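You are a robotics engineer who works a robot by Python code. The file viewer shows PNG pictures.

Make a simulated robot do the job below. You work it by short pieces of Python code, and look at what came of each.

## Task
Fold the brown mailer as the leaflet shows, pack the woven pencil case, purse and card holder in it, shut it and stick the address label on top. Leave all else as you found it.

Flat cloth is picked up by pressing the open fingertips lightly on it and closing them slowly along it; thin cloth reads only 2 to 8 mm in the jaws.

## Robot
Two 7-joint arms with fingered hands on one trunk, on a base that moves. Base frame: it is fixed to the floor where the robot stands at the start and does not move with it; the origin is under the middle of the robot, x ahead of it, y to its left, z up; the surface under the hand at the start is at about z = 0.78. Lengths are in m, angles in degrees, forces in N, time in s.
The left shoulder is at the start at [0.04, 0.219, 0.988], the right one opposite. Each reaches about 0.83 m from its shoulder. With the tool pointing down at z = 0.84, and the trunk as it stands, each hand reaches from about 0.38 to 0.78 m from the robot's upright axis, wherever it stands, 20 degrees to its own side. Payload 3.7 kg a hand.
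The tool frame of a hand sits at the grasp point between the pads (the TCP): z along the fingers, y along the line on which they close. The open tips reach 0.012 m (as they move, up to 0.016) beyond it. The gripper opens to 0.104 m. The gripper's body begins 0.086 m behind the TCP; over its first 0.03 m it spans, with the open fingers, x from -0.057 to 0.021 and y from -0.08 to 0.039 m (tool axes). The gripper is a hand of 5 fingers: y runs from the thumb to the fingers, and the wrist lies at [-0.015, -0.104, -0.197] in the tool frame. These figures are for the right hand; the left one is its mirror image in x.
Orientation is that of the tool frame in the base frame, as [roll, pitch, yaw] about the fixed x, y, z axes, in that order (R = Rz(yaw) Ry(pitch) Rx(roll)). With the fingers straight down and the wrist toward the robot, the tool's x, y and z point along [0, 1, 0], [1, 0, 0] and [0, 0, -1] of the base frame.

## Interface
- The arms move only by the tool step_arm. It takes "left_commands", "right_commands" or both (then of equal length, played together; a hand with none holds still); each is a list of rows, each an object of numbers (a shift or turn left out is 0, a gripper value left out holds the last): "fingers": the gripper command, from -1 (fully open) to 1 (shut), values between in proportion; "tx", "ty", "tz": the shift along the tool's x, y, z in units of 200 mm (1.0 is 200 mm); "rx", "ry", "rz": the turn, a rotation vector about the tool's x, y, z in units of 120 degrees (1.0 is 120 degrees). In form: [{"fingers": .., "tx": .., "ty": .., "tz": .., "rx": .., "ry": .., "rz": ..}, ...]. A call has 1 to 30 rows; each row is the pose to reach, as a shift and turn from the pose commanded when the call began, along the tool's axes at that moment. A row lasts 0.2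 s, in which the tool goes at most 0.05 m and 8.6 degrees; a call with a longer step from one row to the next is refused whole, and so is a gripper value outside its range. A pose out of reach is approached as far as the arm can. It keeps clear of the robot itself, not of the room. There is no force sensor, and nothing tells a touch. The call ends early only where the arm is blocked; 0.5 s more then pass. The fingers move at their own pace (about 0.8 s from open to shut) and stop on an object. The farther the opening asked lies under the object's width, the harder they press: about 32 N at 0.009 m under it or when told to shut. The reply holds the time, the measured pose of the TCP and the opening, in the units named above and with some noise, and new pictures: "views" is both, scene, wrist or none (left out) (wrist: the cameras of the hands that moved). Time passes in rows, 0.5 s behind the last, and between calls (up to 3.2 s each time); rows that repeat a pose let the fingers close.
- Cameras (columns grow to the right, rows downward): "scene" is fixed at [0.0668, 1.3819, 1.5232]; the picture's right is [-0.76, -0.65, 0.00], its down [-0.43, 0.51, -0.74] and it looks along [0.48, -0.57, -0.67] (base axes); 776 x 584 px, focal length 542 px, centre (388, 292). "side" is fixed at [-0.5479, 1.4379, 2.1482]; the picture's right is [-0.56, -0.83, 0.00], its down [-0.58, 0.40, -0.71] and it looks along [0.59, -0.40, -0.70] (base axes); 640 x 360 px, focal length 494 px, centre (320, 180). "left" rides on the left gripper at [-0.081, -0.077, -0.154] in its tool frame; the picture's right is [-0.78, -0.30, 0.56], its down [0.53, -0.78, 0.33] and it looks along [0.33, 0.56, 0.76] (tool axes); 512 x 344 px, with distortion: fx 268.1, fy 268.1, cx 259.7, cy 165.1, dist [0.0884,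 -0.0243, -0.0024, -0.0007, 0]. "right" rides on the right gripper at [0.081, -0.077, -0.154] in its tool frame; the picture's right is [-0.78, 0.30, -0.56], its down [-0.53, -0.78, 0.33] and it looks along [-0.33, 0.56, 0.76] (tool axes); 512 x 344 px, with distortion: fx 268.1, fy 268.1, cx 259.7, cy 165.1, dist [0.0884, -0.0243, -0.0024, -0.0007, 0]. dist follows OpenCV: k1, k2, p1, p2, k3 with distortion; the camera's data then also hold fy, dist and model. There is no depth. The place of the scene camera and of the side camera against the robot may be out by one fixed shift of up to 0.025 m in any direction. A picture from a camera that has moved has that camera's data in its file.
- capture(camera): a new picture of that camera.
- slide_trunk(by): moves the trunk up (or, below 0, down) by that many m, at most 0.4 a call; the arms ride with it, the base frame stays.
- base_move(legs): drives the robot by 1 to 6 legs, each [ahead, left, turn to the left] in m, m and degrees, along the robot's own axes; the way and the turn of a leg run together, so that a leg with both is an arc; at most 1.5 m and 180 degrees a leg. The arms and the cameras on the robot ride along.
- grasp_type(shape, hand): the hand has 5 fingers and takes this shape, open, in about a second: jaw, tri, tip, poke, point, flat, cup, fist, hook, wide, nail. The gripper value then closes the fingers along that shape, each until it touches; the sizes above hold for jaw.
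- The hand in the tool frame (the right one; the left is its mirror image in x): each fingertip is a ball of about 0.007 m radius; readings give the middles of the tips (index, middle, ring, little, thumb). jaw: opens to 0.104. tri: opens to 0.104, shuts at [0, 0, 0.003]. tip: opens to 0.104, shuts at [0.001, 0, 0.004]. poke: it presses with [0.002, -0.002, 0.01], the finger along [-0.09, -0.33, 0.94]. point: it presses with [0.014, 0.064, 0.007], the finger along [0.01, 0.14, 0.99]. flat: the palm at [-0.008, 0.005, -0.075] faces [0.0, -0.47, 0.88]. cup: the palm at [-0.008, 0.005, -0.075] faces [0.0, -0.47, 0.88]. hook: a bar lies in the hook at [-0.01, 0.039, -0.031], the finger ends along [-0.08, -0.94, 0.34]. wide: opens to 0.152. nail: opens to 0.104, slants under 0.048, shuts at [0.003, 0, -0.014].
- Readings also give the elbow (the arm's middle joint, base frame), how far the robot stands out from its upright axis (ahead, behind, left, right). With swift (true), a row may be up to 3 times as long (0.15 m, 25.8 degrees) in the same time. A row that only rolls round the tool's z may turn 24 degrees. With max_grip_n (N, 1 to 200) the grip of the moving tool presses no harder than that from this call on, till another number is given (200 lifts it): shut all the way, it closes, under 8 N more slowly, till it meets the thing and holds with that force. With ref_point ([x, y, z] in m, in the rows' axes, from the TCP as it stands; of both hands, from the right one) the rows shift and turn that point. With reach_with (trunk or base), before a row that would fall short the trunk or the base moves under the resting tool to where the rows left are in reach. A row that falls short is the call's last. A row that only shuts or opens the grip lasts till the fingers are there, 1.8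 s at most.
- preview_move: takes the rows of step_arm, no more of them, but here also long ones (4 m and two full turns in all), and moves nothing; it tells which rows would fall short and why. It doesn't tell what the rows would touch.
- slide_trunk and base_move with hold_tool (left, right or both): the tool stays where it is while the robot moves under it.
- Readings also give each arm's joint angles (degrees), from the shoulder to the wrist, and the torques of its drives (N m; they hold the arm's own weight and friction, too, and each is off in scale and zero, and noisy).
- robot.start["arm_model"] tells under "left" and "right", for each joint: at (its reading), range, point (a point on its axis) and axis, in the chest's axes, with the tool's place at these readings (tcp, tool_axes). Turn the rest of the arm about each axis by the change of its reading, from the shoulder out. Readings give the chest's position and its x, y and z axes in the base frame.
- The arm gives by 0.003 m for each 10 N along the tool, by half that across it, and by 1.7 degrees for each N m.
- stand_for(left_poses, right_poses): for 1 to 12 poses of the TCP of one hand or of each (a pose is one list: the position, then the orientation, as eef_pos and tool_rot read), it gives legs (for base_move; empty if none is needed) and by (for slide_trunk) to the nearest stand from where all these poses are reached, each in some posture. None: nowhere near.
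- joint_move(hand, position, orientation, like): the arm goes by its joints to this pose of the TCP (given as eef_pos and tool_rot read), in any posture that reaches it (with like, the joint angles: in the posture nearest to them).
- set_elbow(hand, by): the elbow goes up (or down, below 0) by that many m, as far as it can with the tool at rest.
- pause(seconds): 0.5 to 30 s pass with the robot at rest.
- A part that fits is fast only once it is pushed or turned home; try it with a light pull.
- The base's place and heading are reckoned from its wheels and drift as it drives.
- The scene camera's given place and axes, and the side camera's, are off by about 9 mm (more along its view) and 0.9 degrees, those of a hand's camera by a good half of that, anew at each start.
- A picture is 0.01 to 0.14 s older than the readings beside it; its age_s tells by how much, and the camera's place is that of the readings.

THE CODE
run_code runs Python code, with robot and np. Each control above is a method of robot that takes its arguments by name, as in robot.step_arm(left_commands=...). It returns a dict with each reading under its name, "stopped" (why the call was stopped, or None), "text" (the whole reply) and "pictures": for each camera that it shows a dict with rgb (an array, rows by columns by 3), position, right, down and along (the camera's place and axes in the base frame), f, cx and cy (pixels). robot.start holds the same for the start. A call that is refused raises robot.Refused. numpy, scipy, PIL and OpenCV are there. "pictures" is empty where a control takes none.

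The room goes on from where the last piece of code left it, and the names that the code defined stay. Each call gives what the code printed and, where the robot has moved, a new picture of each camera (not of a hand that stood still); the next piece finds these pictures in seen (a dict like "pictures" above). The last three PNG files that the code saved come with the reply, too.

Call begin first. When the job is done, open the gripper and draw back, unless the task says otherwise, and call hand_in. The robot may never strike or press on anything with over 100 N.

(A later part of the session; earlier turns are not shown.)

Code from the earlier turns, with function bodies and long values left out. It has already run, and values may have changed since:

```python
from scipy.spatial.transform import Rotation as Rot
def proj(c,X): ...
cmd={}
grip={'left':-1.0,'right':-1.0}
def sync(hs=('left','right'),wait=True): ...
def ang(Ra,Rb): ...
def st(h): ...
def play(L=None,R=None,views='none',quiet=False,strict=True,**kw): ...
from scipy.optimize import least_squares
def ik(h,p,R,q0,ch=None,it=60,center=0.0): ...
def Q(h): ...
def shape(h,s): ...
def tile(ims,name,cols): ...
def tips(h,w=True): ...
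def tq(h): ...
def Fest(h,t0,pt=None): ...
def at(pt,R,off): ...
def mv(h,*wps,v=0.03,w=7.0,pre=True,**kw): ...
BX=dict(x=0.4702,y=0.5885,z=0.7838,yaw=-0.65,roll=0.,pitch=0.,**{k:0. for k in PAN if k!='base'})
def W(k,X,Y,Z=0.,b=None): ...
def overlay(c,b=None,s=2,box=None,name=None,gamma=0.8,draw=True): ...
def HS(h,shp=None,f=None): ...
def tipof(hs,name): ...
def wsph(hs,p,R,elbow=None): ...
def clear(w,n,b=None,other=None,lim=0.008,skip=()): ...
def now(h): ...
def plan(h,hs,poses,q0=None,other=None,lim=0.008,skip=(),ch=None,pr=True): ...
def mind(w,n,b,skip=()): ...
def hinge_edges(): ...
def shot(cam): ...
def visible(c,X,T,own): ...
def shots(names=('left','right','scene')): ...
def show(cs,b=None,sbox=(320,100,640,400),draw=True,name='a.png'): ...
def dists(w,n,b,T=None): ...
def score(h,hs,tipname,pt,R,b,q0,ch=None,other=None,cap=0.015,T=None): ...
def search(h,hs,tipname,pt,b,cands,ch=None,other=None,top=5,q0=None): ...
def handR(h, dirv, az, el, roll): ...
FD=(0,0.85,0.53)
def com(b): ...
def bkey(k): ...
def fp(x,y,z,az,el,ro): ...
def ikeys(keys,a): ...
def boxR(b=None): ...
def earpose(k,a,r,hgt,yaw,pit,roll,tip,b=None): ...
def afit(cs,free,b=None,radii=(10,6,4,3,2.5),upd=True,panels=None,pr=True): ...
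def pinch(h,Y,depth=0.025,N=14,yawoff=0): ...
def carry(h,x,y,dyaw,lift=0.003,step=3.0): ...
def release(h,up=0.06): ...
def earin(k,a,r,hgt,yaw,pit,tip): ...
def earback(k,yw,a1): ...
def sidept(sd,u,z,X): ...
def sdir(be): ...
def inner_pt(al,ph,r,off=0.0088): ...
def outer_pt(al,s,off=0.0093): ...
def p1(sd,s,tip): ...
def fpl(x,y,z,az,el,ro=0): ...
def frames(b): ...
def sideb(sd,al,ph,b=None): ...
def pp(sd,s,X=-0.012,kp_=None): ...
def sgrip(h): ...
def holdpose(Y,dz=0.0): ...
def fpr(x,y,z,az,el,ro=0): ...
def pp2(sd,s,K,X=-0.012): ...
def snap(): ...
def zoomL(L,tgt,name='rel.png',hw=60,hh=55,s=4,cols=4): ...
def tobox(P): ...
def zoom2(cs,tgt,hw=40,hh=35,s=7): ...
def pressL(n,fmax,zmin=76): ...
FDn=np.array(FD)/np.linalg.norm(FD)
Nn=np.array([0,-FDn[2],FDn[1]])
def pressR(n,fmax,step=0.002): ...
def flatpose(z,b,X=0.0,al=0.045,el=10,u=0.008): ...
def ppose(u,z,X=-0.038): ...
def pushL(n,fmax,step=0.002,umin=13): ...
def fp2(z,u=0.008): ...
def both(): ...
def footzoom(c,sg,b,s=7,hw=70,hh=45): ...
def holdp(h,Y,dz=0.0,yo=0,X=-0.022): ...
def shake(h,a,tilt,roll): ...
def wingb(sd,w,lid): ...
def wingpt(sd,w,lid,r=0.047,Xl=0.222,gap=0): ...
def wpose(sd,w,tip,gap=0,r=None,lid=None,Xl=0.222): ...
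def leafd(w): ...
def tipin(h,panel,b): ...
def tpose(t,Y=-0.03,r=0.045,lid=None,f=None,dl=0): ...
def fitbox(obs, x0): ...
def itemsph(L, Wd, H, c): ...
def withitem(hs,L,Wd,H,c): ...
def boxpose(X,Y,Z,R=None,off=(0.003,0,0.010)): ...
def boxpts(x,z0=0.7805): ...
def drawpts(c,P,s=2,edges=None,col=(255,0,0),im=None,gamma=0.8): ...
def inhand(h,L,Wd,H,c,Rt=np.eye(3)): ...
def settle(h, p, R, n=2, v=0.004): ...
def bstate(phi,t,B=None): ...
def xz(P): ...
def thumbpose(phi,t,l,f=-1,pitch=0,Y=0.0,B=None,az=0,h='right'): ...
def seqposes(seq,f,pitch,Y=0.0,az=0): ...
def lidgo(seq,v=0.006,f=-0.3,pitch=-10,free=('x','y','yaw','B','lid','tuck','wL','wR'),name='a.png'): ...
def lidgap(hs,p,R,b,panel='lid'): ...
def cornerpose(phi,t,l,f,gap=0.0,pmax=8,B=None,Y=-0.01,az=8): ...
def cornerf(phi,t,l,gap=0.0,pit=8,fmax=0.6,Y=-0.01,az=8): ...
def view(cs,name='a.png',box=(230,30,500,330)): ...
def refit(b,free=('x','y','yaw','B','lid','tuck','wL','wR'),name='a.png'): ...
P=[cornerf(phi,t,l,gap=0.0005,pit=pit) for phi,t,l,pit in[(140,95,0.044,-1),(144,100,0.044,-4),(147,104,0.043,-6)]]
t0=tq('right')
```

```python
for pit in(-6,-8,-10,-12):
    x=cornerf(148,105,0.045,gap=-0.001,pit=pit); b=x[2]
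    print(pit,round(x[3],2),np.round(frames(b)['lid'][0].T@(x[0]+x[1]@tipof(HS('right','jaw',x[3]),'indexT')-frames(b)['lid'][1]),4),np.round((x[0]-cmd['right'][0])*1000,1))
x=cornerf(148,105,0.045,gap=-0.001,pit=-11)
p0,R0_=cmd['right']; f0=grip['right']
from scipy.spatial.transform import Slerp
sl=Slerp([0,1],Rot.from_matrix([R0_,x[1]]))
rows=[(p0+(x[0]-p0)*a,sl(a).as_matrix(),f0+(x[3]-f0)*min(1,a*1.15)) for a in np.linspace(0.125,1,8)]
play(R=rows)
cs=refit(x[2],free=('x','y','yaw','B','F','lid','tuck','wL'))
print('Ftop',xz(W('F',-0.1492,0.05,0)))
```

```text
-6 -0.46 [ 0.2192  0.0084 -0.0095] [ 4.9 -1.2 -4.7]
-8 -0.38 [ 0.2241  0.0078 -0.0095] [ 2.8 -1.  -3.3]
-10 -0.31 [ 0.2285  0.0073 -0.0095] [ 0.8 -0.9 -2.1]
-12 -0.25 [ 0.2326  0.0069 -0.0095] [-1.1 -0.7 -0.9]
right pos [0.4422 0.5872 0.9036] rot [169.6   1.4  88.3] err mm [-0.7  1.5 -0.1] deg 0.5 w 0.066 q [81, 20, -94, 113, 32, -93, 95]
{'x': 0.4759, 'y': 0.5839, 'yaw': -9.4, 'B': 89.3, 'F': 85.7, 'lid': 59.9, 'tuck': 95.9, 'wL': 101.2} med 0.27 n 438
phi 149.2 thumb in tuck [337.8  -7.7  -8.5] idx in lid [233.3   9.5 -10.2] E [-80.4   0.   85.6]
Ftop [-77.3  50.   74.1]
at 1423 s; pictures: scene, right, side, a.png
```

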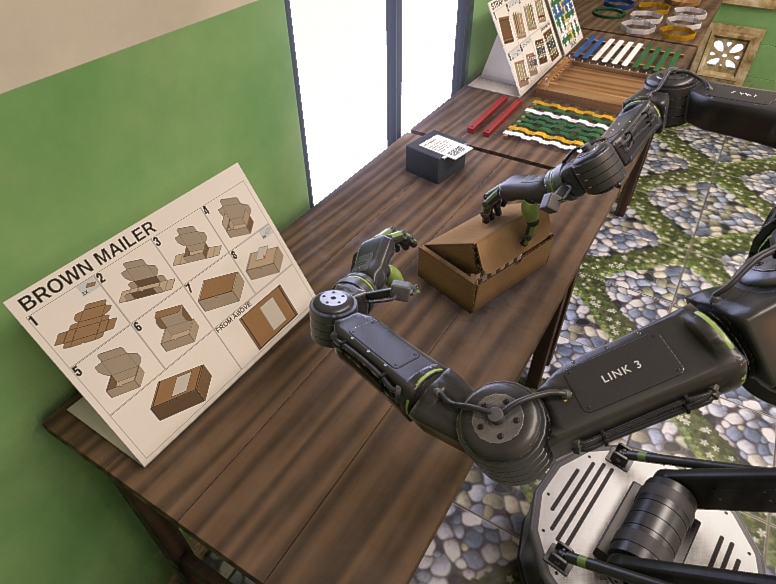

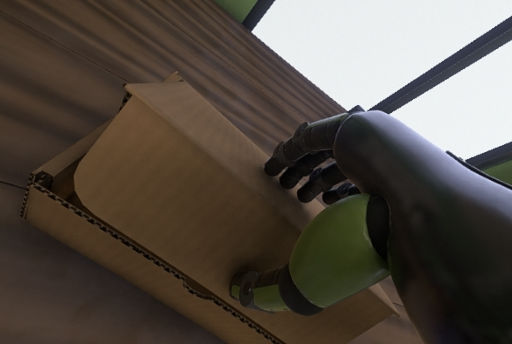

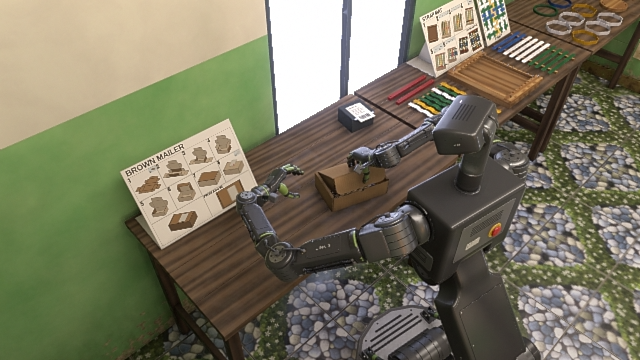

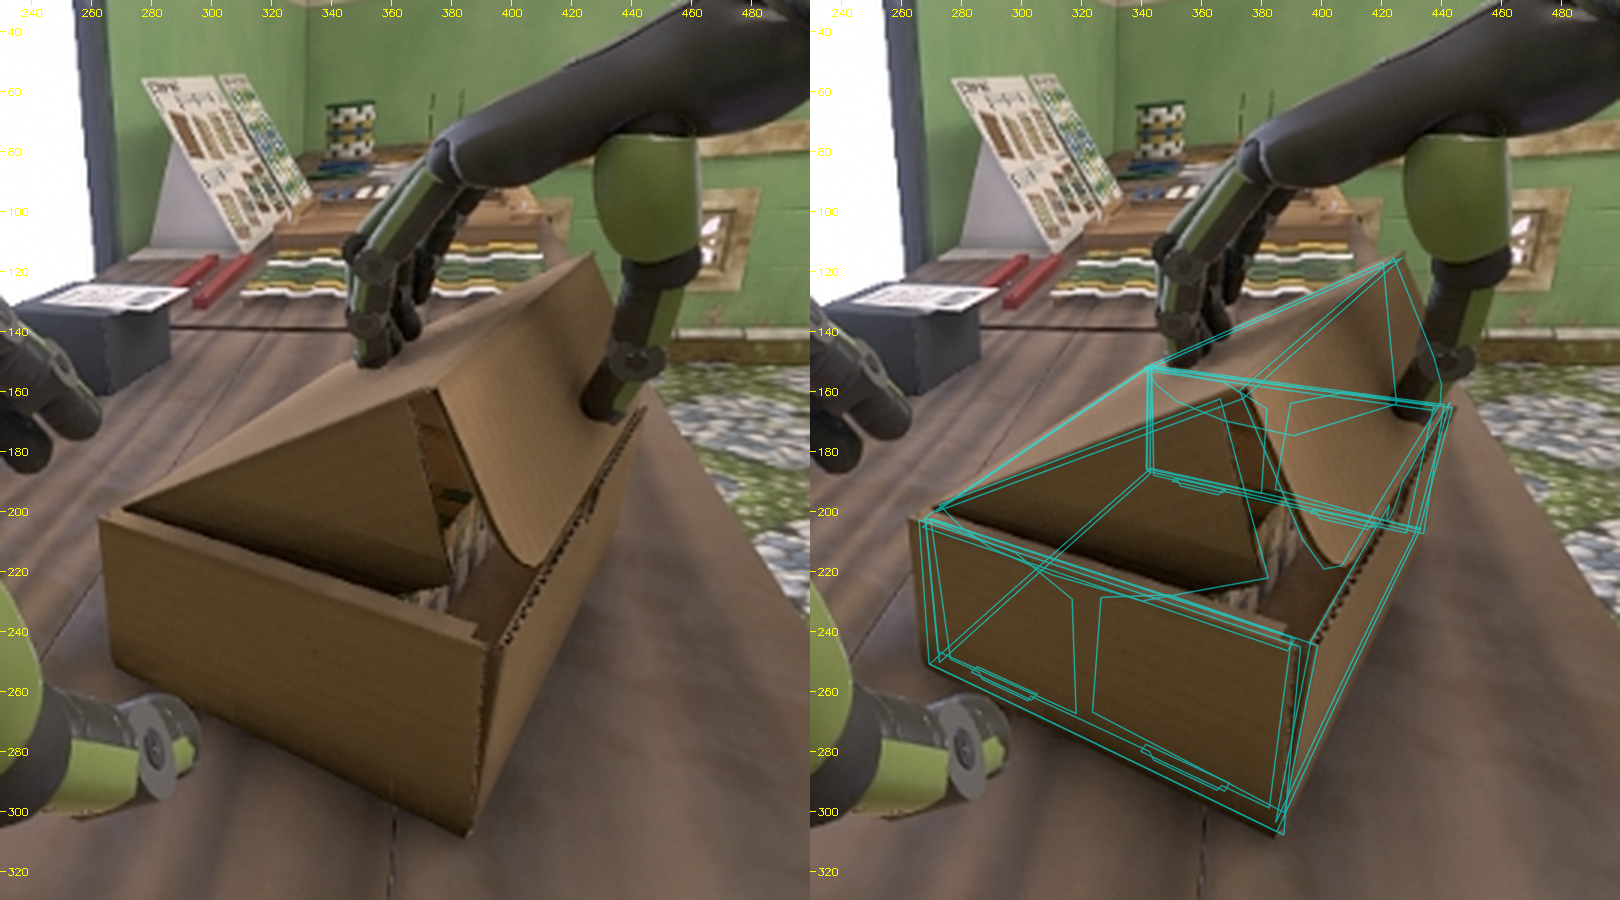

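```python
print(FD,FDn,Nn)
oth=now('right')
for shp,f,tipn in[('jaw',1,'thumbT'),('point',-1,'indexT'),('flat',-1,'middleT')]:
    hs=HS('left',shp,f); print(shp)
    pt=W('B',0.0733+0.05,0.015,-0.0035-0.008)
    cands=[((az,el,ro),handR('left',FD if shp=='flat' else [0,0.3,1],az,el,ro)) for az in(-110,-95,-80,-65,-50) for el in(25,40,55,70) for ro in(-20,0,20,40,60,80)]
    out=search('left',hs,tipn,pt,BX,cands,other=oth,top=5)
```

```text
(0, 0.85, 0.53) [0.     0.8486 0.5291] [ 0.     -0.5291  0.8486]
jaw
  -0.73 (-110, 70, 40) (np.str_('thumb3'), 'B', -1) 24 [74, 2, -73, 26, 105, -69, -53] 0.0
  -1.14 (-110, 55, 60) (np.str_('thumb3'), 'B', -2) 23 [70, 5, -66, 25, 110, -67, -39] 0.0
  -1.16 (-110, 55, 40) (np.str_('thumb3'), 'B', 0) 18 [70, 2, -61, 20, 110, -74, -62] 0.013
  -1.49 (-95, 70, 20) (np.str_('thumb3'), 'B', -2) 30 [72, 7, -73, 39, 103, -64, -54] 0.0
  -1.61 (-110, 70, 60) (np.str_('thumb3'), 'B', -2) 31 [74, 8, -80, 39, 102, -61, -24] 0.0
point
  -0.21 (-110, 55, 60) (np.str_('middle1'), 'B', -8) 42 [65, 19, -67, 46, 110, -65, -34] 0.0
  -0.21 (-65, 70, 40) (np.str_('thumb1'), 'lid', -10) 51 [78, 31, -96, 87, 66, -41, 44] 0.0
  -0.23 (-80, 70, 40) (np.str_('thumb1'), 'lid', -10) 52 [75, 29, -90, 77, 88, -43, 7] 0.0
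  -0.23 (-65, 70, 0) (np.str_('thumb1'), 'lid', -11) 50 [71, 27, -80, 69, 94, -48, -32] 0.0
  -0.23 (-80, 70, 20) (np.str_('thumb1'), 'lid', -11) 49 [70, 26, -79, 65, 97, -51, -29] 0.0
flat
  -0.16 (-95, 25, 0) (np.str_('middle2'), 'B', 0) 25 [68, 12, -63, 27, 106, -78, -91] 0.0
  -0.38 (-65, 70, 60) (np.str_('ring3'), 'B', -3) 29 [85, 8, -91, 46, 108, -86, 29] 0.0
  -0.39 (-95, 40, 0) (np.str_('index2'), 'lid', -7) 37 [74, 14, -75, 39, 100, -77, -75] 0.0
  -0.51 (-95, 70, -20) (np.str_('index2'), 'lid', -7) 28 [85, 5, -90, 45, 83, -80, -72] 0.0
  -0.51 (-95, 55, 0) (np.str_('index2'), 'lid', -7) 33 [81, 10, -84, 42, 94, -80, -64] 0.0
at 1423 s; pictures: none, as the robot has not moved
```

```python
RB=boxR(); O=W('base',0,0,0); T=frames(BX); res=[]
for shp,f,dv in[('jaw',1,[0,0.3,1]),('jaw',0,[0,0.3,1]),('point',-1,[0,0.3,1]),('flat',-1,FD),('hook',-1,[0,0.3,1]),('poke',-1,[0,0.3,1])]:
    hs=HS('left',shp,f)
    for az in(-110,-95,-80,-65,-50,-35):
      for el in(20,35,50,65):
        for ro in(-20,0,20,40,60,80):
            R=handR('left',dv,az,el,ro); w,n=wsph(hs,np.zeros(3),R); l=w[:,:3]@RB; r=w[:,3]
            ti=np.array([s.endswith('T') for s in n]); 
            zl=(l[:,2]-r).min(); best=None
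            for zb in(0.03,0.045):
                l2=l+[0,0,zb-zl]; low=l2[:,2]<0.075+0.5*r
                j=np.where(low)[0][(l2[low,0]-r[low]).argmin()]
                if l2[j,2]>0.066: continue
                sh=np.array([0.0775-(l2[j,0]-r[j]),0.025-l2[j,1],zb-zl]); p=O+RB@sh
                ww,nn=wsph(hs,p,R); D=dists(ww,nn,BX,T); dl=min(D[k].min() for k in('lid','wL','tuck','sL','oL'))
                if dl<0.004: continue
                do=(np.linalg.norm(ww[:,None,:3]-oth[0][None,:,:3],axis=-1)-ww[:,None,3]-oth[0][None,:,3]).min()
                if do<0.02: continue
                q,e,m,pts=ik('left',p,R,Q('left'),it=25,center=0.3)
                if e>0.002: continue
                res.append((m,shp,f,az,el,ro,zb,str(n[j]),round(dl,3),round(do,3),np.round(q).astype(int).tolist(),round(ang(R,cmd['left'][1])),p,R))
res.sort(key=lambda r:-r[0])
for r in res[:25]: print(round(r[0]),*r[1:-2])
```

```text
51 hook -1 -95 50 80 0.03 indexT 0.006 0.051 [69, 28, -85, 68, 105, -38, 17] 44
49 hook -1 -80 65 40 0.045 indexT 0.008 0.022 [73, 26, -88, 70, 94, -40, -1] 40
47 hook -1 -95 65 60 0.045 indexT 0.006 0.031 [74, 24, -86, 65, 98, -47, 2] 42
46 hook -1 -95 65 60 0.03 indexT 0.01 0.024 [72, 23, -86, 64, 98, -46, 0] 42
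43 hook -1 -95 65 40 0.045 indexT 0.008 0.044 [69, 20, -76, 55, 103, -55, -30] 39
43 hook -1 -110 65 80 0.03 indexT 0.016 0.035 [74, 20, -86, 58, 101, -54, 4] 48
42 hook -1 -110 50 80 0.03 indexT 0.009 0.065 [66, 19, -72, 50, 111, -58, -9] 40
40 hook -1 -110 65 60 0.045 indexT 0.006 0.049 [71, 17, -76, 49, 105, -61, -25] 42
39 hook -1 -110 65 60 0.03 indexT 0.005 0.05 [70, 16, -76, 47, 105, -61, -27] 42
31 hook -1 -110 50 60 0.03 indexT 0.011 0.056 [65, 12, -62, 33, 112, -68, -40] 31
28 jaw 0 -95 50 60 0.03 thumbT 0.005 0.062 [68, 7, -66, 30, 111, -54, -28] 30
27 hook -1 -110 65 40 0.045 indexT 0.007 0.043 [71, 8, -68, 29, 107, -72, -57] 44
25 jaw 0 -95 65 40 0.03 thumb2 0.005 0.021 [72, 2, -73, 28, 105, -57, -40] 39
20 jaw 0 -95 50 40 0.03 thumb2 0.005 0.045 [68, 1, -59, 22, 112, -61, -53] 25
6 jaw 0 -110 65 80 0.03 thumbT 0.005 0.075 [78, -7, -77, 8, 106, -63, -21] 48
6 jaw 0 -95 35 60 0.03 thumb2 0.006 0.075 [67, -2, -45, 8, 115, -63, -48] 21
6 jaw 1 -110 65 40 0.045 indexT 0.006 0.07 [77, -4, -67, 8, 108, -75, -65] 44
at 1423 s; pictures: none, as the robot has not moved
```

```python
hsH=HS('left','hook',-1)
RH=handR('left',[0,0.3,1],-100,52,80)
def backstop(gap,Y=0.02,z=0.04,dz=0):
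    return at(W('B',0.0733+z,Y,-0.0035-0.007-gap)+[0,0,dz],RH,tipof(hsH,'indexT')),RH
path=[backstop(0.05,0.20,dz=0.06),backstop(0.04,0.12,dz=0.03),backstop(0.025,0.02),backstop(0.01),backstop(0.0)]
ws=plan('left',hsH,[(cmd['left'][0]+[0.02,0.03,0.02],cmd['left'][1])]+path,lim=0.012,other=now('right')); print([leafd(w)[0] for w in ws])
mv('left',(cmd['left'][0]+[0.02,0.03,0.02],None))
shape('left','hook'); sync('left',wait=False); print(tips('left',False))
mv('left',*path[:2],v=0.02); mv('left',*path[2:4],v=0.012)
cs=shots(); afit(cs,['x','y','yaw','B','lid','tuck'],upd=False); show(cs,name='a.png'); print(tipin('left','B',BX)); st('right')
```

```text
0 [0.517 0.835 0.941] ik ok m30 [44, 35, -13, 56, 114, -85, -46] {}
1 [0.607 0.773 0.869] ik ok m6 [76, 14, -46, 8, 94, -76, -31] {}
2 [0.584 0.696 0.839] ik ok m38 [62, 18, -46, 40, 89, -68, -10] {}
3 [0.553 0.599 0.809] ik ok m37 [56, 14, -52, 51, 83, -59, 3] {'B:palm': -1, 'lid:thumb1': 8, 'lid:palm': 3, 'eBL:palm': 1, 'wL:palm': 4, 'oL:palm': 0, 'sL:palm': 0, 'iL:palm': 4}
4 [0.538 0.602 0.809] ik ok m40 [54, 17, -52, 58, 82, -58, 7] {'B:indexT': 10, 'B:palm': -4, 'lid:thumb1': 0, 'lid:palm': -2, 'eBL:palm': -3, 'wL:thumb1': 9, 'wL:palm': -2, 'oL:palm': -4, 'sL:palm': -5, 'iL:palm': -1}
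5 [0.529 0.603 0.809] ik ok m42 [53, 19, -53, 62, 82, -58, 9] {'B:middle3': 11, 'B:ringT': 6, 'B:middleT': 6, 'B:thumb2': 12, 'B:indexT': 0, 'B:thumb3': 12, 'B:little3': 9, 'B:index3': 5, 'B:littleT': 5, 'B:ring3': 11, 'B:palm': -4, 'lid:thumb1': -5, 'lid:thumb3': 11, 'lid:thumb2': 11, 'lid:palm': -4, 'eBL:palm': -2, 'wL:thumb1': 6, 'wL:palm': -5, 'oL:palm': -4, 'sL:palm': -5, 'iL:palm': -1}
[np.float64(0.164), np.float64(0.066), np.float64(0.12), np.float64(0.196), np.float64(0.205), np.float64(0.209)]
left pos [0.5181 0.8351 0.9441] rot [138.3  33.4  22.2] err mm [1.4 0.6 2.8] deg 0.2 w 0.065 q [52, 47, -46, 57, 142, -73, -55]
[[-0.0088  0.035  -0.0145]
 [ 0.0114  0.0387 -0.0077]
 [ 0.0279  0.0335 -0.0144]
 [ 0.047   0.0237 -0.0279]
 [-0.0485  0.0485 -0.0431]]
left pos [0.583  0.6944 0.8381] rot [-171.1   37.4   67.3] err mm [-1.4 -1.2 -0.6] deg 0.1 w 0.0399 q [69, 24, -73, 43, 113, -58, -10]
left pos [0.538  0.602  0.8085] rot [-171.2   37.3   67. ] err mm [-0.5  0.2 -0.5] deg 0.3 w 0.0399 q [66, 22, -80, 59, 105, -45, 6]
{'x': 0.4743, 'y': 0.5834, 'yaw': -7.6, 'B': 87.9, 'lid': 62.0, 'tuck': 93.3} med 0.25 n 121
[[114.1  18.5 -21.3]
 [ 98.1  29.8 -26.2]
 [ 90.7  47.3 -26.4]
 [ 92.2  74.5 -24.9]
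 [156.9  -3.1 -33.3]]
right pos [0.4423 0.5855 0.9026] rot [169.6   1.5  88.3] err mm [-0.6 -0.2 -1.1] deg 0.5 w 0.064 q [81, 20, -94, 114, 32, -93, 95]
at 1431 s; pictures: scene, left, side, a.png
```

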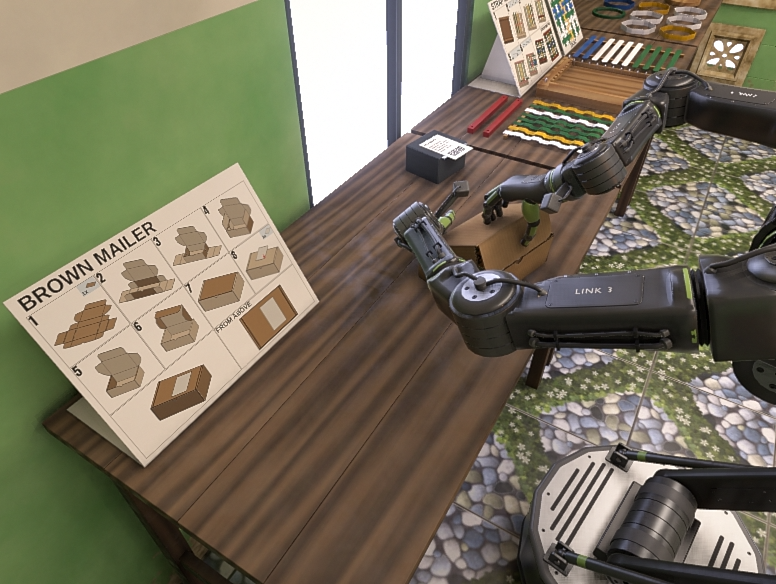

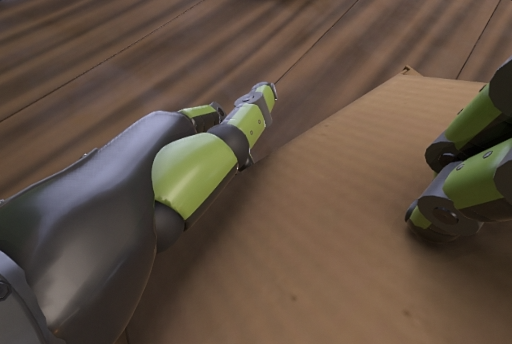

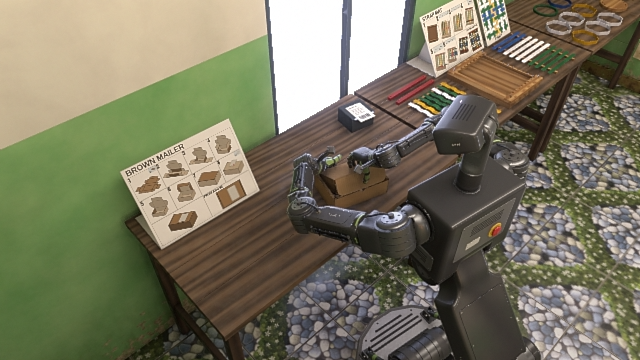

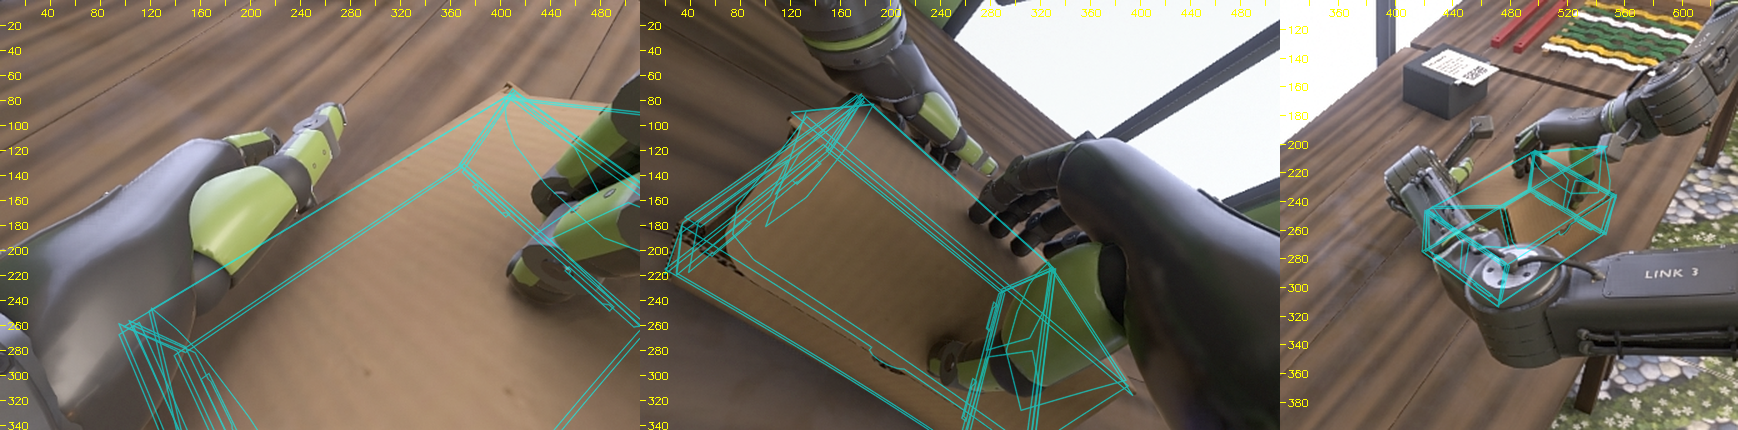

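```python
b=dict(BX); b['yaw']=-7.6;b['x']=0.4735
b=afit(cs,['x','y','yaw','lid','tuck'],b=b,upd=False)
b=afit(cs[1:],['x','y','yaw','lid','tuck'],b=b,upd=False)
print(tipin('right','tuck',b)[4],tipin('right','lid',b)[0])
a=overlay(cs[1],b,s=3,box=(0,44,320,344),draw=False,gamma=0.6); c=overlay(cs[1],b,s=3,box=(0,44,320,344),gamma=0.6)
tile([a,c],'a.png',2)
print(clear(*now('left'),b=b,lim=0.015))
```

```text
{'x': 0.4744, 'y': 0.5834, 'yaw': -7.5, 'lid': 61.3, 'tuck': 96.4} med 0.41 n 123
{'x': 0.4744, 'y': 0.5834, 'yaw': -7.5, 'lid': 61.2, 'tuck': 96.3} med 0.33 n 122
[334.3  -7.8  -9.5] [232.8   8.   -9.8]
{'B:indexT': 13, 'B:thumb1': 14, 'B:palm': -5, 'lid:thumb1': 2, 'lid:palm': -2, 'eBL:palm': -4, 'wL:thumb1': 12, 'wL:palm': -2, 'oL:palm': -5, 'sL:palm': -5, 'iL:palm': -2, 'table:ringT': 12, 'table:little2': 15, 'table:ring2': 13, 'table:little3': 14, 'table:littleT': 13, 'table:ring3': 12}
at 1431 s; pictures: a.png
```

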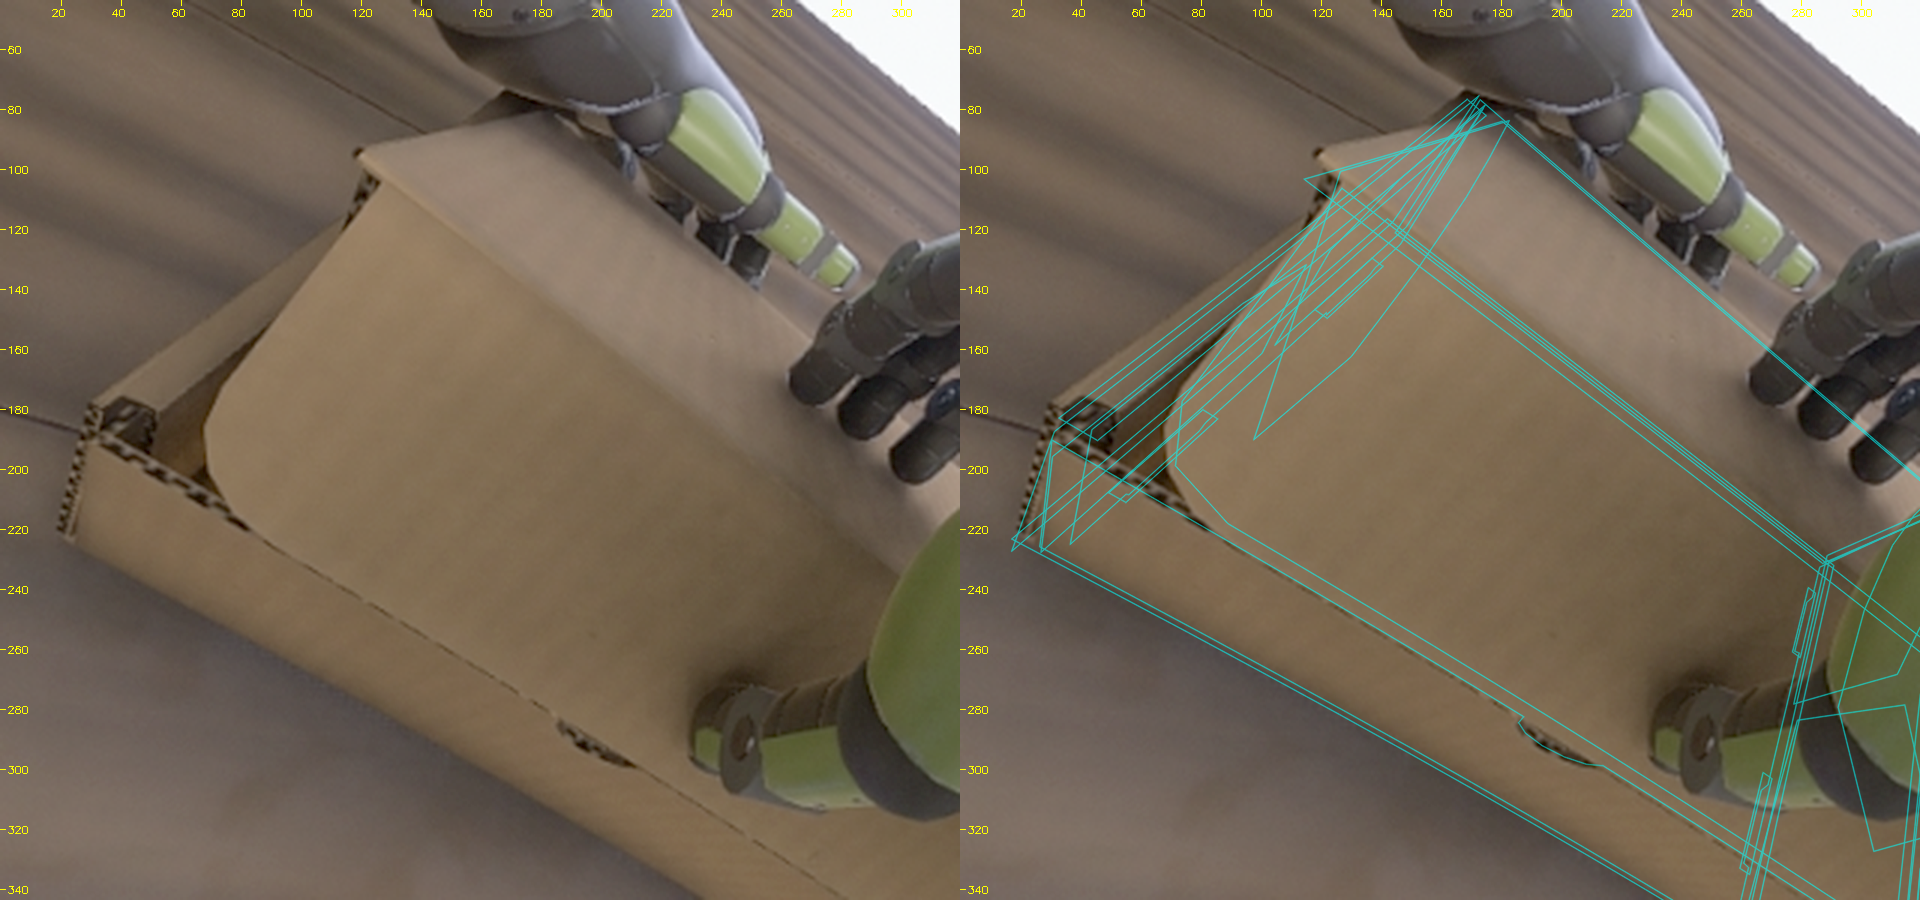

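```python
BX.update(b); print('E',xz(W('tuck',0.361,0,-0.0035)),'Ftop',xz(W('F',-0.1492,0.05,0)))
for az,el,z in[(-105,52,0.058),(-110,55,0.058),(-110,60,0.055),(-105,60,0.055),(-115,55,0.055)]:
    RH=handR('left',[0,0.3,1],az,el,80)
    print(az,el,z,end=' '); ws=plan('left',hsH,[backstop(0,0.005,z)],lim=0.012,other=now('right'))
```

```text
E [-80.2  -0.   81.8] Ftop [-77.3  50.   74.1]
-105 52 0.058 0 [0.526 0.594 0.827] ik ok m44 [62, 21, -66, 60, 96, -55, 5] {'B:ringT': 9, 'B:middleT': 7, 'B:indexT': 0, 'B:index3': 5, 'B:littleT': 11, 'lid:indexT': 11, 'lid:palm': 7, 'wL:palm': 8}
-110 55 0.058 0 [0.528 0.597 0.828] ik ok m41 [64, 18, -66, 56, 96, -60, -1] {'B:indexT': 0, 'B:ringT': 12, 'B:middleT': 8, 'B:index3': 5, 'lid:indexT': 11}
-110 60 0.055 0 [0.528 0.598 0.825] ik ok m42 [66, 19, -71, 58, 93, -59, 4] {'B:indexT': 0, 'B:middleT': 8, 'B:index3': 5}
-105 60 0.055 0 [0.527 0.595 0.825] ik ok m44 [66, 21, -74, 63, 90, -54, 13] {'B:ringT': 10, 'B:middleT': 7, 'B:indexT': 0, 'B:index3': 5, 'B:littleT': 11}
-115 55 0.055 0 [0.53  0.599 0.825] ik ok m38 [64, 15, -64, 48, 98, -65, -9] {'B:indexT': 0, 'B:middleT': 8, 'B:index3': 4}
at 1431 s; pictures: none, as the robot has not moved
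```

```python
RH=handR('left',[0,0.3,1],-110,58,80)
mv('left',(cmd['left'][0]+boxR()@[0.008,0,0.012],None),backstop(0.014,0.005,0.055),v=0.008,w=3)
mv('left',backstop(0.0005,0.005,0.055),v=0.003)
BX['F']=85.9
x=cornerf(148.5,104,0.044,gap=0.0,pit=-10); print(x[3],np.round((x[0]-cmd['right'][0])*1000,1))
p0,R0_=cmd['right']; f0=grip['right']
sl=Slerp([0,1],Rot.from_matrix([R0_,x[1]]))
t0=tq('right'); tl=tq('left')
play(R=[(p0+(x[0]-p0)*a,sl(a).as_matrix(),f0+(x[3]-f0)*a) for a in np.linspace(0.125,1,8)])
print(np.round(Fest('right',t0),1),np.round(Fest('left',tl),1))
def refit2(b,free=('x','y','yaw','lid','tuck'),name='a.png'):
    cs=shots(); b=afit(cs,list(free),b=b); print('phi %.1f'%(b['B']+b['lid']),'thumb in tuck',tipin('right','tuck',b)[4],'idx in lid',tipin('right','lid',b)[0],'E',xz(W('tuck',0.361,0,-0.0035,b)),'Lidx',tipin('left','B',b)[0])
    a=overlay(cs[1],b,s=3,box=(0,44,320,344),draw=False,gamma=0.6); c=overlay(cs[1],b,s=3,box=(0,44,320,344),gamma=0.6)
    tile([a,c],name,2); return cs
cs=refit2(x[2])
```

```text
left pos [0.5409 0.5953 0.8237] rot [-169.5   31.5   58.5] err mm [-1.3 -0.3 -1.1] deg 0.3 w 0.0399 q [70, 17, -80, 51, 105, -55, -2]
left pos [0.5287 0.5978 0.824 ] rot [-169.4   31.4   58.7] err mm [-0.2  0.4 -1. ] deg 0.4 w 0.0399 q [70, 20, -80, 57, 104, -54, 2]
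-0.3309462917486338 [ 1.2 -1.8 -0.5]
right pos [0.4437 0.5821 0.9027] rot [170.4   1.5  90.2] err mm [-0.4 -1.7 -0.6] deg 0.4 w 0.0698 q [81, 21, -94, 114, 33, -91, 92]
[-1.3 -0.2 -0.1] [-1.1  0.5  0.1]
{'x': 0.4733, 'y': 0.5827, 'yaw': -6.3, 'lid': 58.1, 'tuck': 98.8} med 0.44 n 76
phi 147.5 thumb in tuck [342.1 -10.1 -10.1] idx in lid [229.4   6.6  -6.9] E [-76.9   0.   88.8] Lidx [127.6   4.4 -12. ]
at 1436 s; pictures: scene, right, left, side, a.png
```

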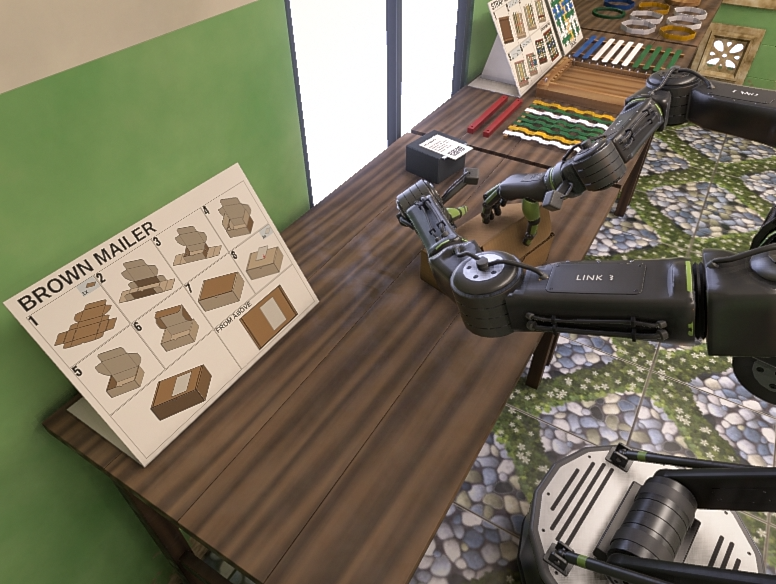

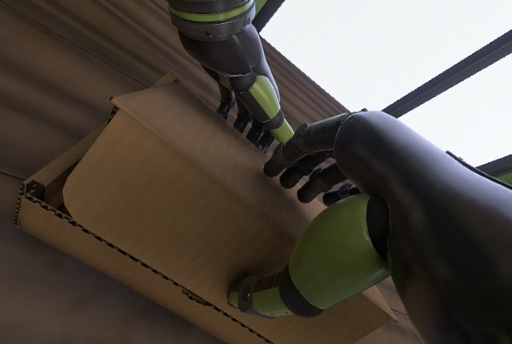

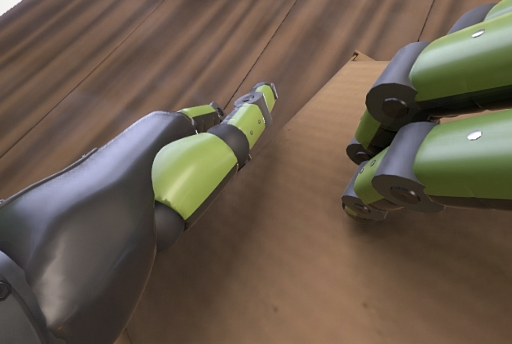

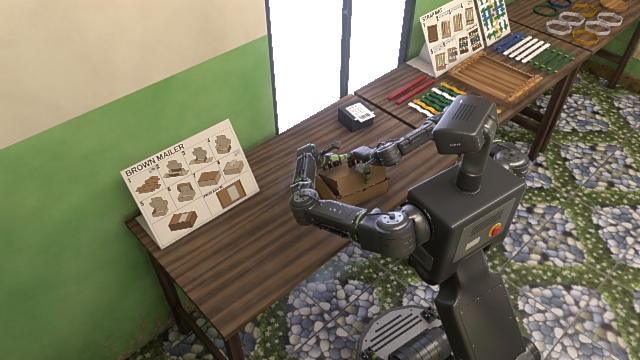

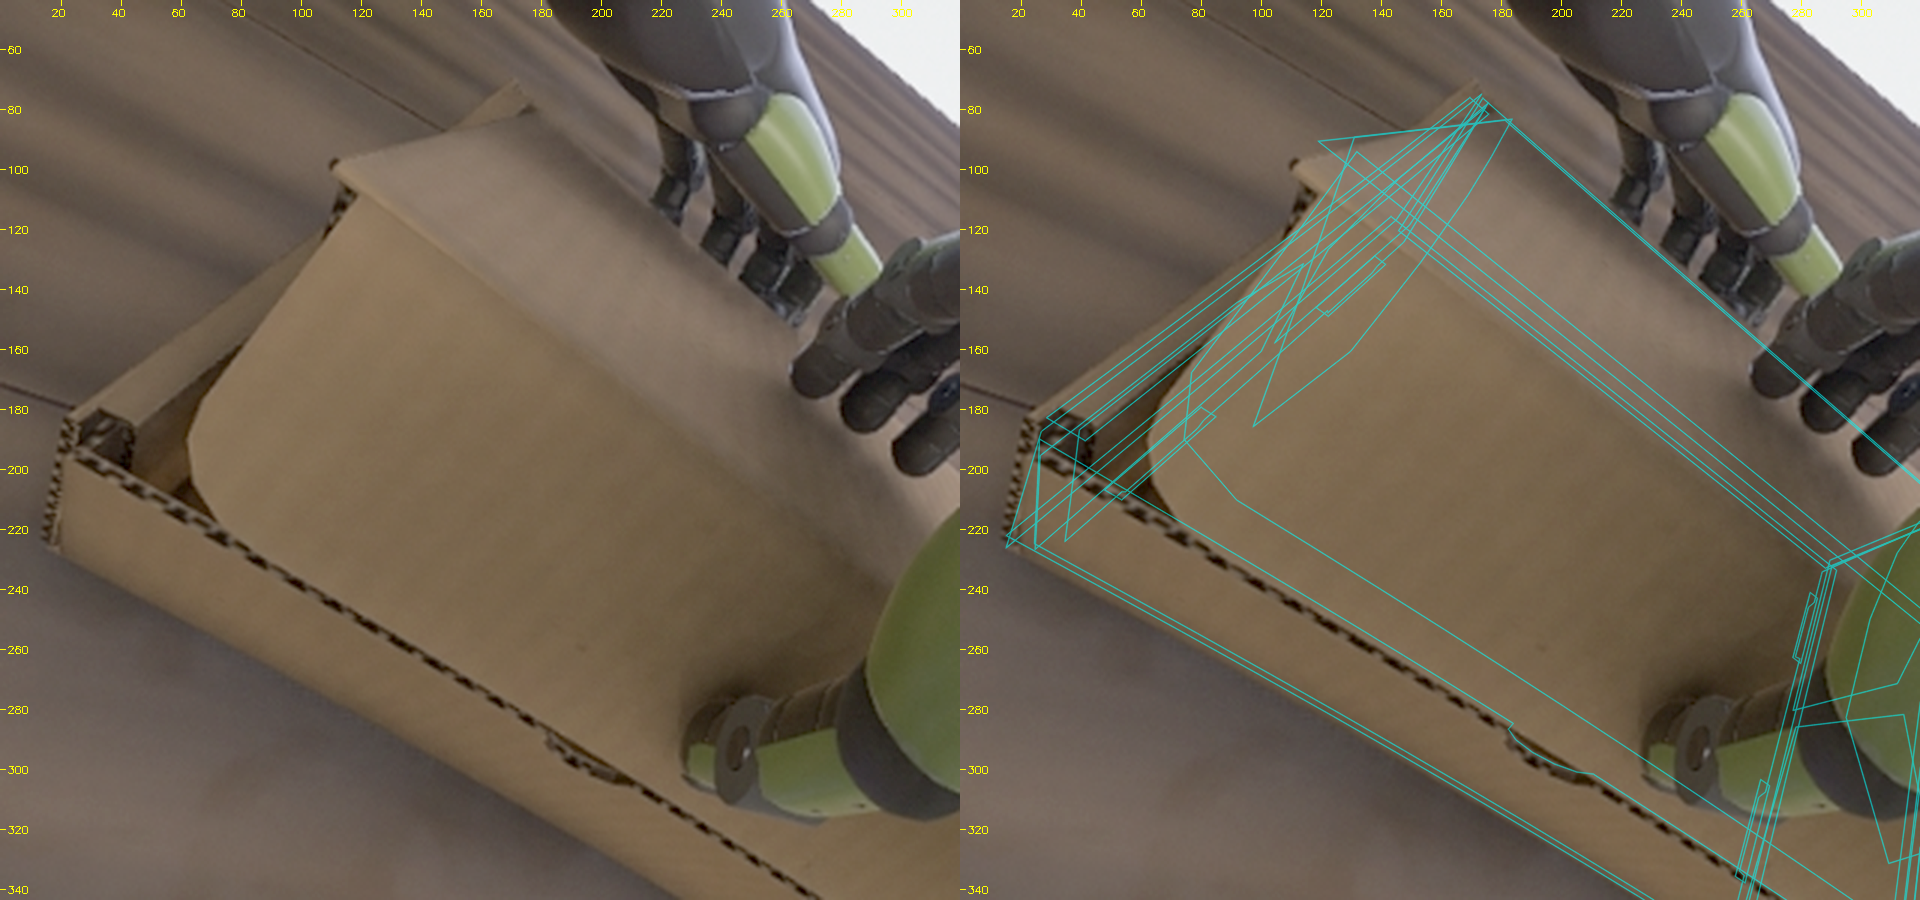

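```python
ci=cs[1]
pts=[('lid',0.2925,0.104,-0.0035,111.3,97.7),('oL',0.075,0.191,-0.0035,172,71),('oL',-0.075,0.191,-0.0035,21.7,180.3),('oL',-0.075,0.1175,-0.0035,13.7,224.3),('F',-0.1492,0.1125,-0.0035,23.7,195.3),('F',-0.1492,0.011,-0.0035,182.3,291),('F',-0.1492,-0.011,-0.0035,209,305.3),('tuck',0.361,0.083,-0.0035,70.7,215.3),('lid',0.148,0.104,-0.0035,178.3,79.7)]
def pfit(c,pts,free,b,extra=None):
    b=dict(b); sc=np.array([0.001 if k in 'xyz' else 0.5 for k in free])
    def bb(x): d=dict(b); d.update({k:b[k]+v*s for k,v,s in zip(free,x,sc)}); return d
    def f(x):
        d=bb(x); r=[proj(c,W(k,X,Y,Z,d))-[u,v] for k,X,Y,Z,u,v in pts]
        if extra: r.append(np.array(extra(d)))
        return np.concatenate(r+[x*0.02])
    s=least_squares(f,np.zeros(len(free))); d=bb(s.x); print({k:round(d[k],4) for k in free},np.round(s.fun[:-len(free)],1)); return d
b=pfit(ci,pts,['x','y','yaw','B','F','lid','tuck'],BX,extra=lambda d:[(tipin('right','tuck',d)[4][2]+10.2),(tipin('right','lid',d)[0][2]+10.2)*0.5])
print('phi',b['B']+b['lid'],'E',xz(W('tuck',0.361,0,-0.0035,b))-xz(W('F',-0.1492,0.05,0,b)))
```

```text
{'x': np.float64(0.4755), 'y': np.float64(0.5827), 'yaw': np.float64(-6.1951), 'B': np.float64(91.7522), 'F': np.float64(84.8484), 'lid': np.float64(57.8026), 'tuck': np.float64(96.144)} [ 1.1 -0.  -3.8  2.6  1.8  1.1 -1.5 -2.8 -2.8 -0.9 -3.8 -4.3 -3.8 -2.1  5.3  5.8  1.3  3.7  2.1 -0.1]
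phi 149.5548234910628 E [ -4.8 -50.   10.5]
at 1436 s; pictures: none, as the robot has not moved
```

```python
BX.update({k:float(v) for k,v in b.items()})
p0,R0_=cmd['right']; f0=grip['right']; ty=R0_[:,1]
th0=tips('right')[4]; t0=tq('right'); tl=tq('left')
play(R=[(p0+ty*0.0035*a,R0_,f0+0.135*a) for a in np.linspace(0.2,1,5)]+[(p0+ty*0.0035,R0_,f0+0.135)])
print(np.round(Fest('right',t0),1),np.round(Fest('left',tl),1),'thumb moved',np.round((tips('right')[4]-th0)*1000,1))
cs=shots(); print(tipin('right','tuck',BX)[4],tipin('right','lid',BX)[0])
a=overlay(ci,s=3,box=(0,44,320,344),draw=False,gamma=0.6); c=overlay(cs[1],s=3,box=(0,44,320,344),gamma=0.6,draw=False)
tile([a,c],'a.png',2)
```

```text
right pos [0.4462 0.5839 0.903 ] rot [170.    1.4  90.4] err mm [-1.4  0.  -0.9] deg 0.1 w 0.06 q [81, 21, -94, 113, 33, -90, 93]
[ 0.2 -1.3  1.8] [ 0.5  0.3 -0. ] thumb moved [9.5 1.9 1. ]
[331.8  -7.2  -0.1] [228.1   7.7 -10.1]
at 1438 s; pictures: scene, right, side, a.png
```

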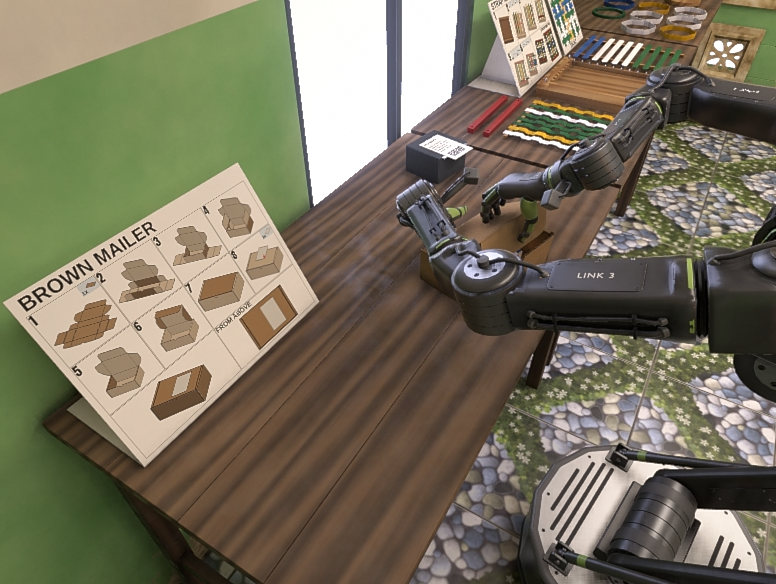

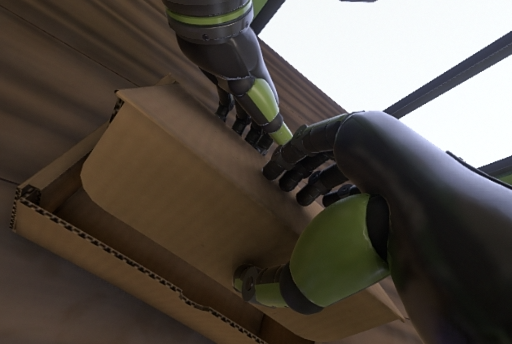

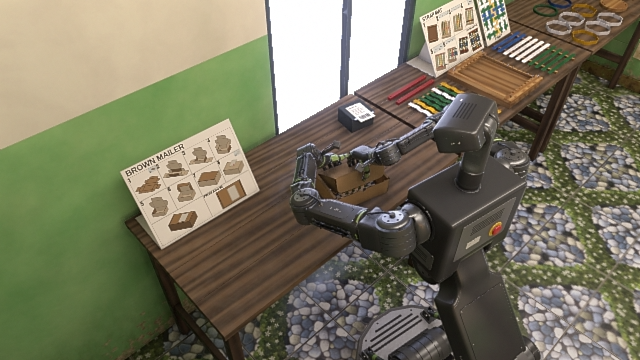

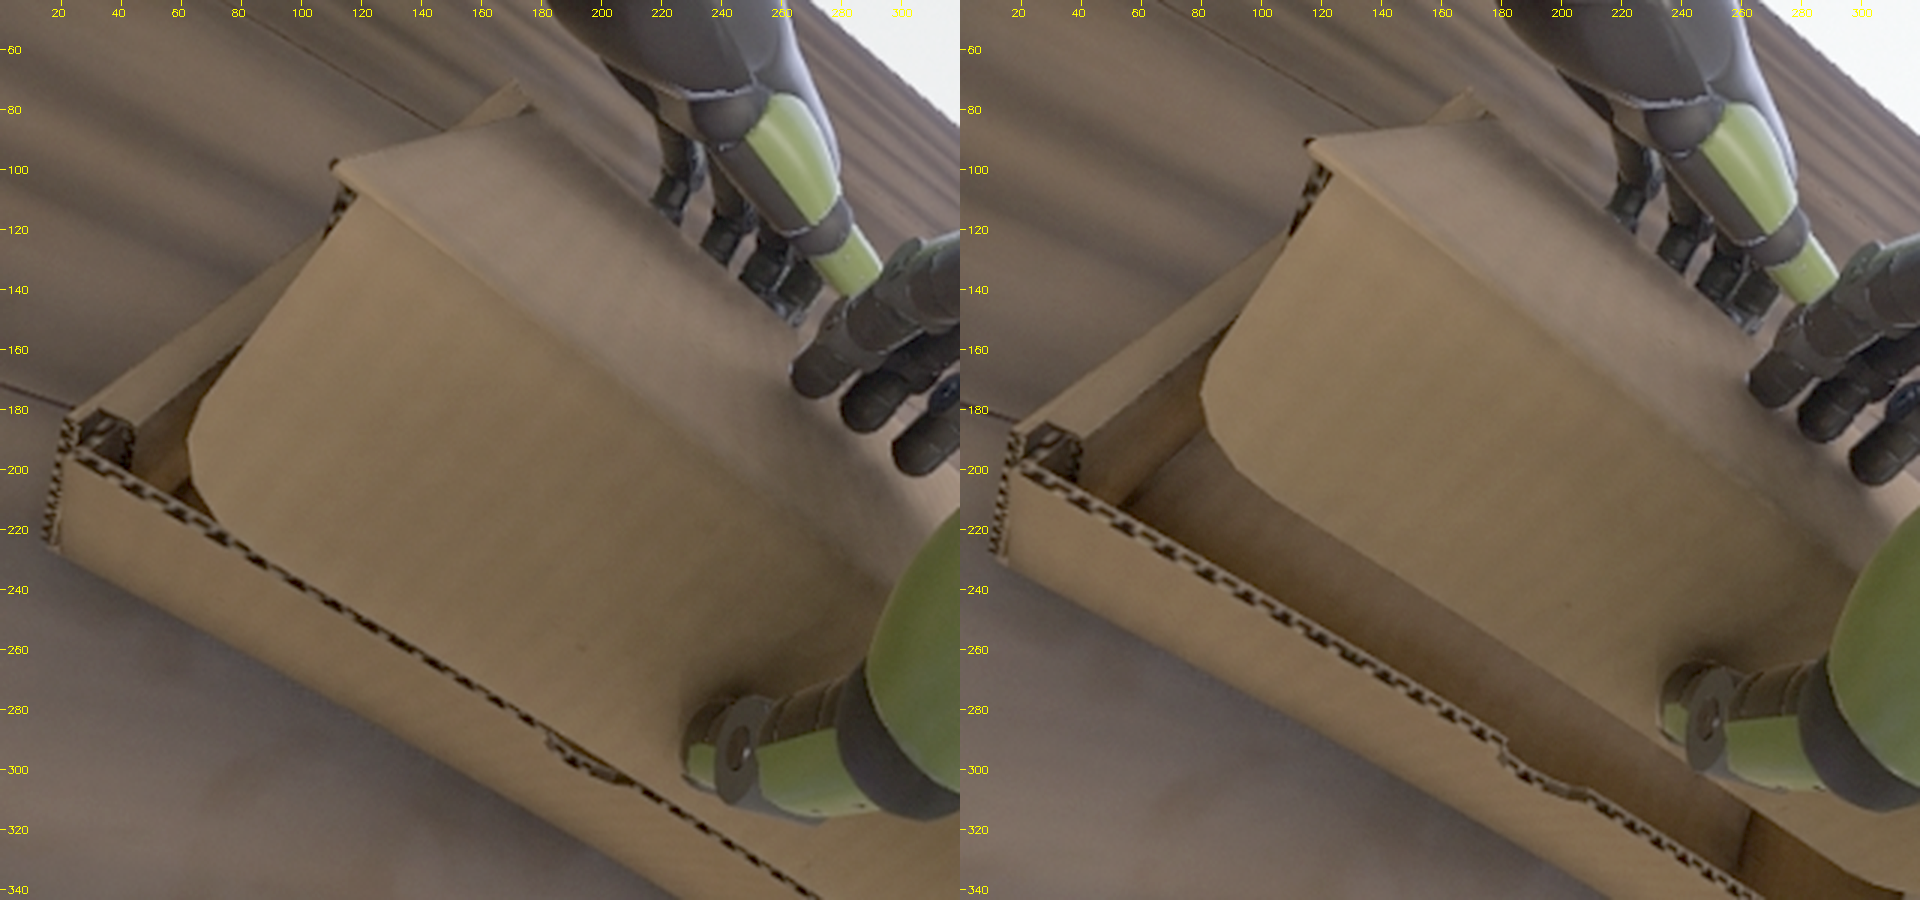

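```python
P=[cornerf(phi,t,l,gap=0.0,pit=pit) for phi,t,l,pit in[(152,105,0.038,-10),(156,103,0.034,-9.5),(160,101,0.028,-9)]]
print([(round(x[3],2),np.round((x[0]-cmd['right'][0])*1000,1).tolist()) for x in P],grip['right'])
oth=now('left')
for x in P: plan('right',HS('right','jaw',x[3]),[x[:3]],lim=0.006,other=oth)
```

```text
[(-0.27, [-6.9, -1.1, -4.2]), (-0.31, [-8.2, -0.9, -10.1]), (-0.29, [-10.3, -0.7, -14.5])] -0.19594629174863382
0 [0.441 0.583 0.9  ] ik ok m28 [84, 21, -99, 114, 34, -87, 96] {'lid:indexT': 0, 'lid:middleT': 1, 'lid:index3': 5, 'tuck:thumbT': 0, 'tuck:thumb3': 2}
0 [0.439 0.583 0.894] ik ok m28 [83, 21, -98, 114, 33, -87, 95] {'lid:indexT': 0, 'lid:middleT': 1, 'lid:index3': 5, 'tuck:thumbT': -1, 'tuck:thumb3': 1}
0 [0.437 0.583 0.889] ik ok m28 [83, 21, -98, 114, 33, -87, 95] {'lid:indexT': 0, 'lid:middleT': 1, 'lid:index3': 5, 'tuck:thumbT': -1, 'tuck:thumb3': 1}
at 1438 s; pictures: none, as the robot has not moved
```

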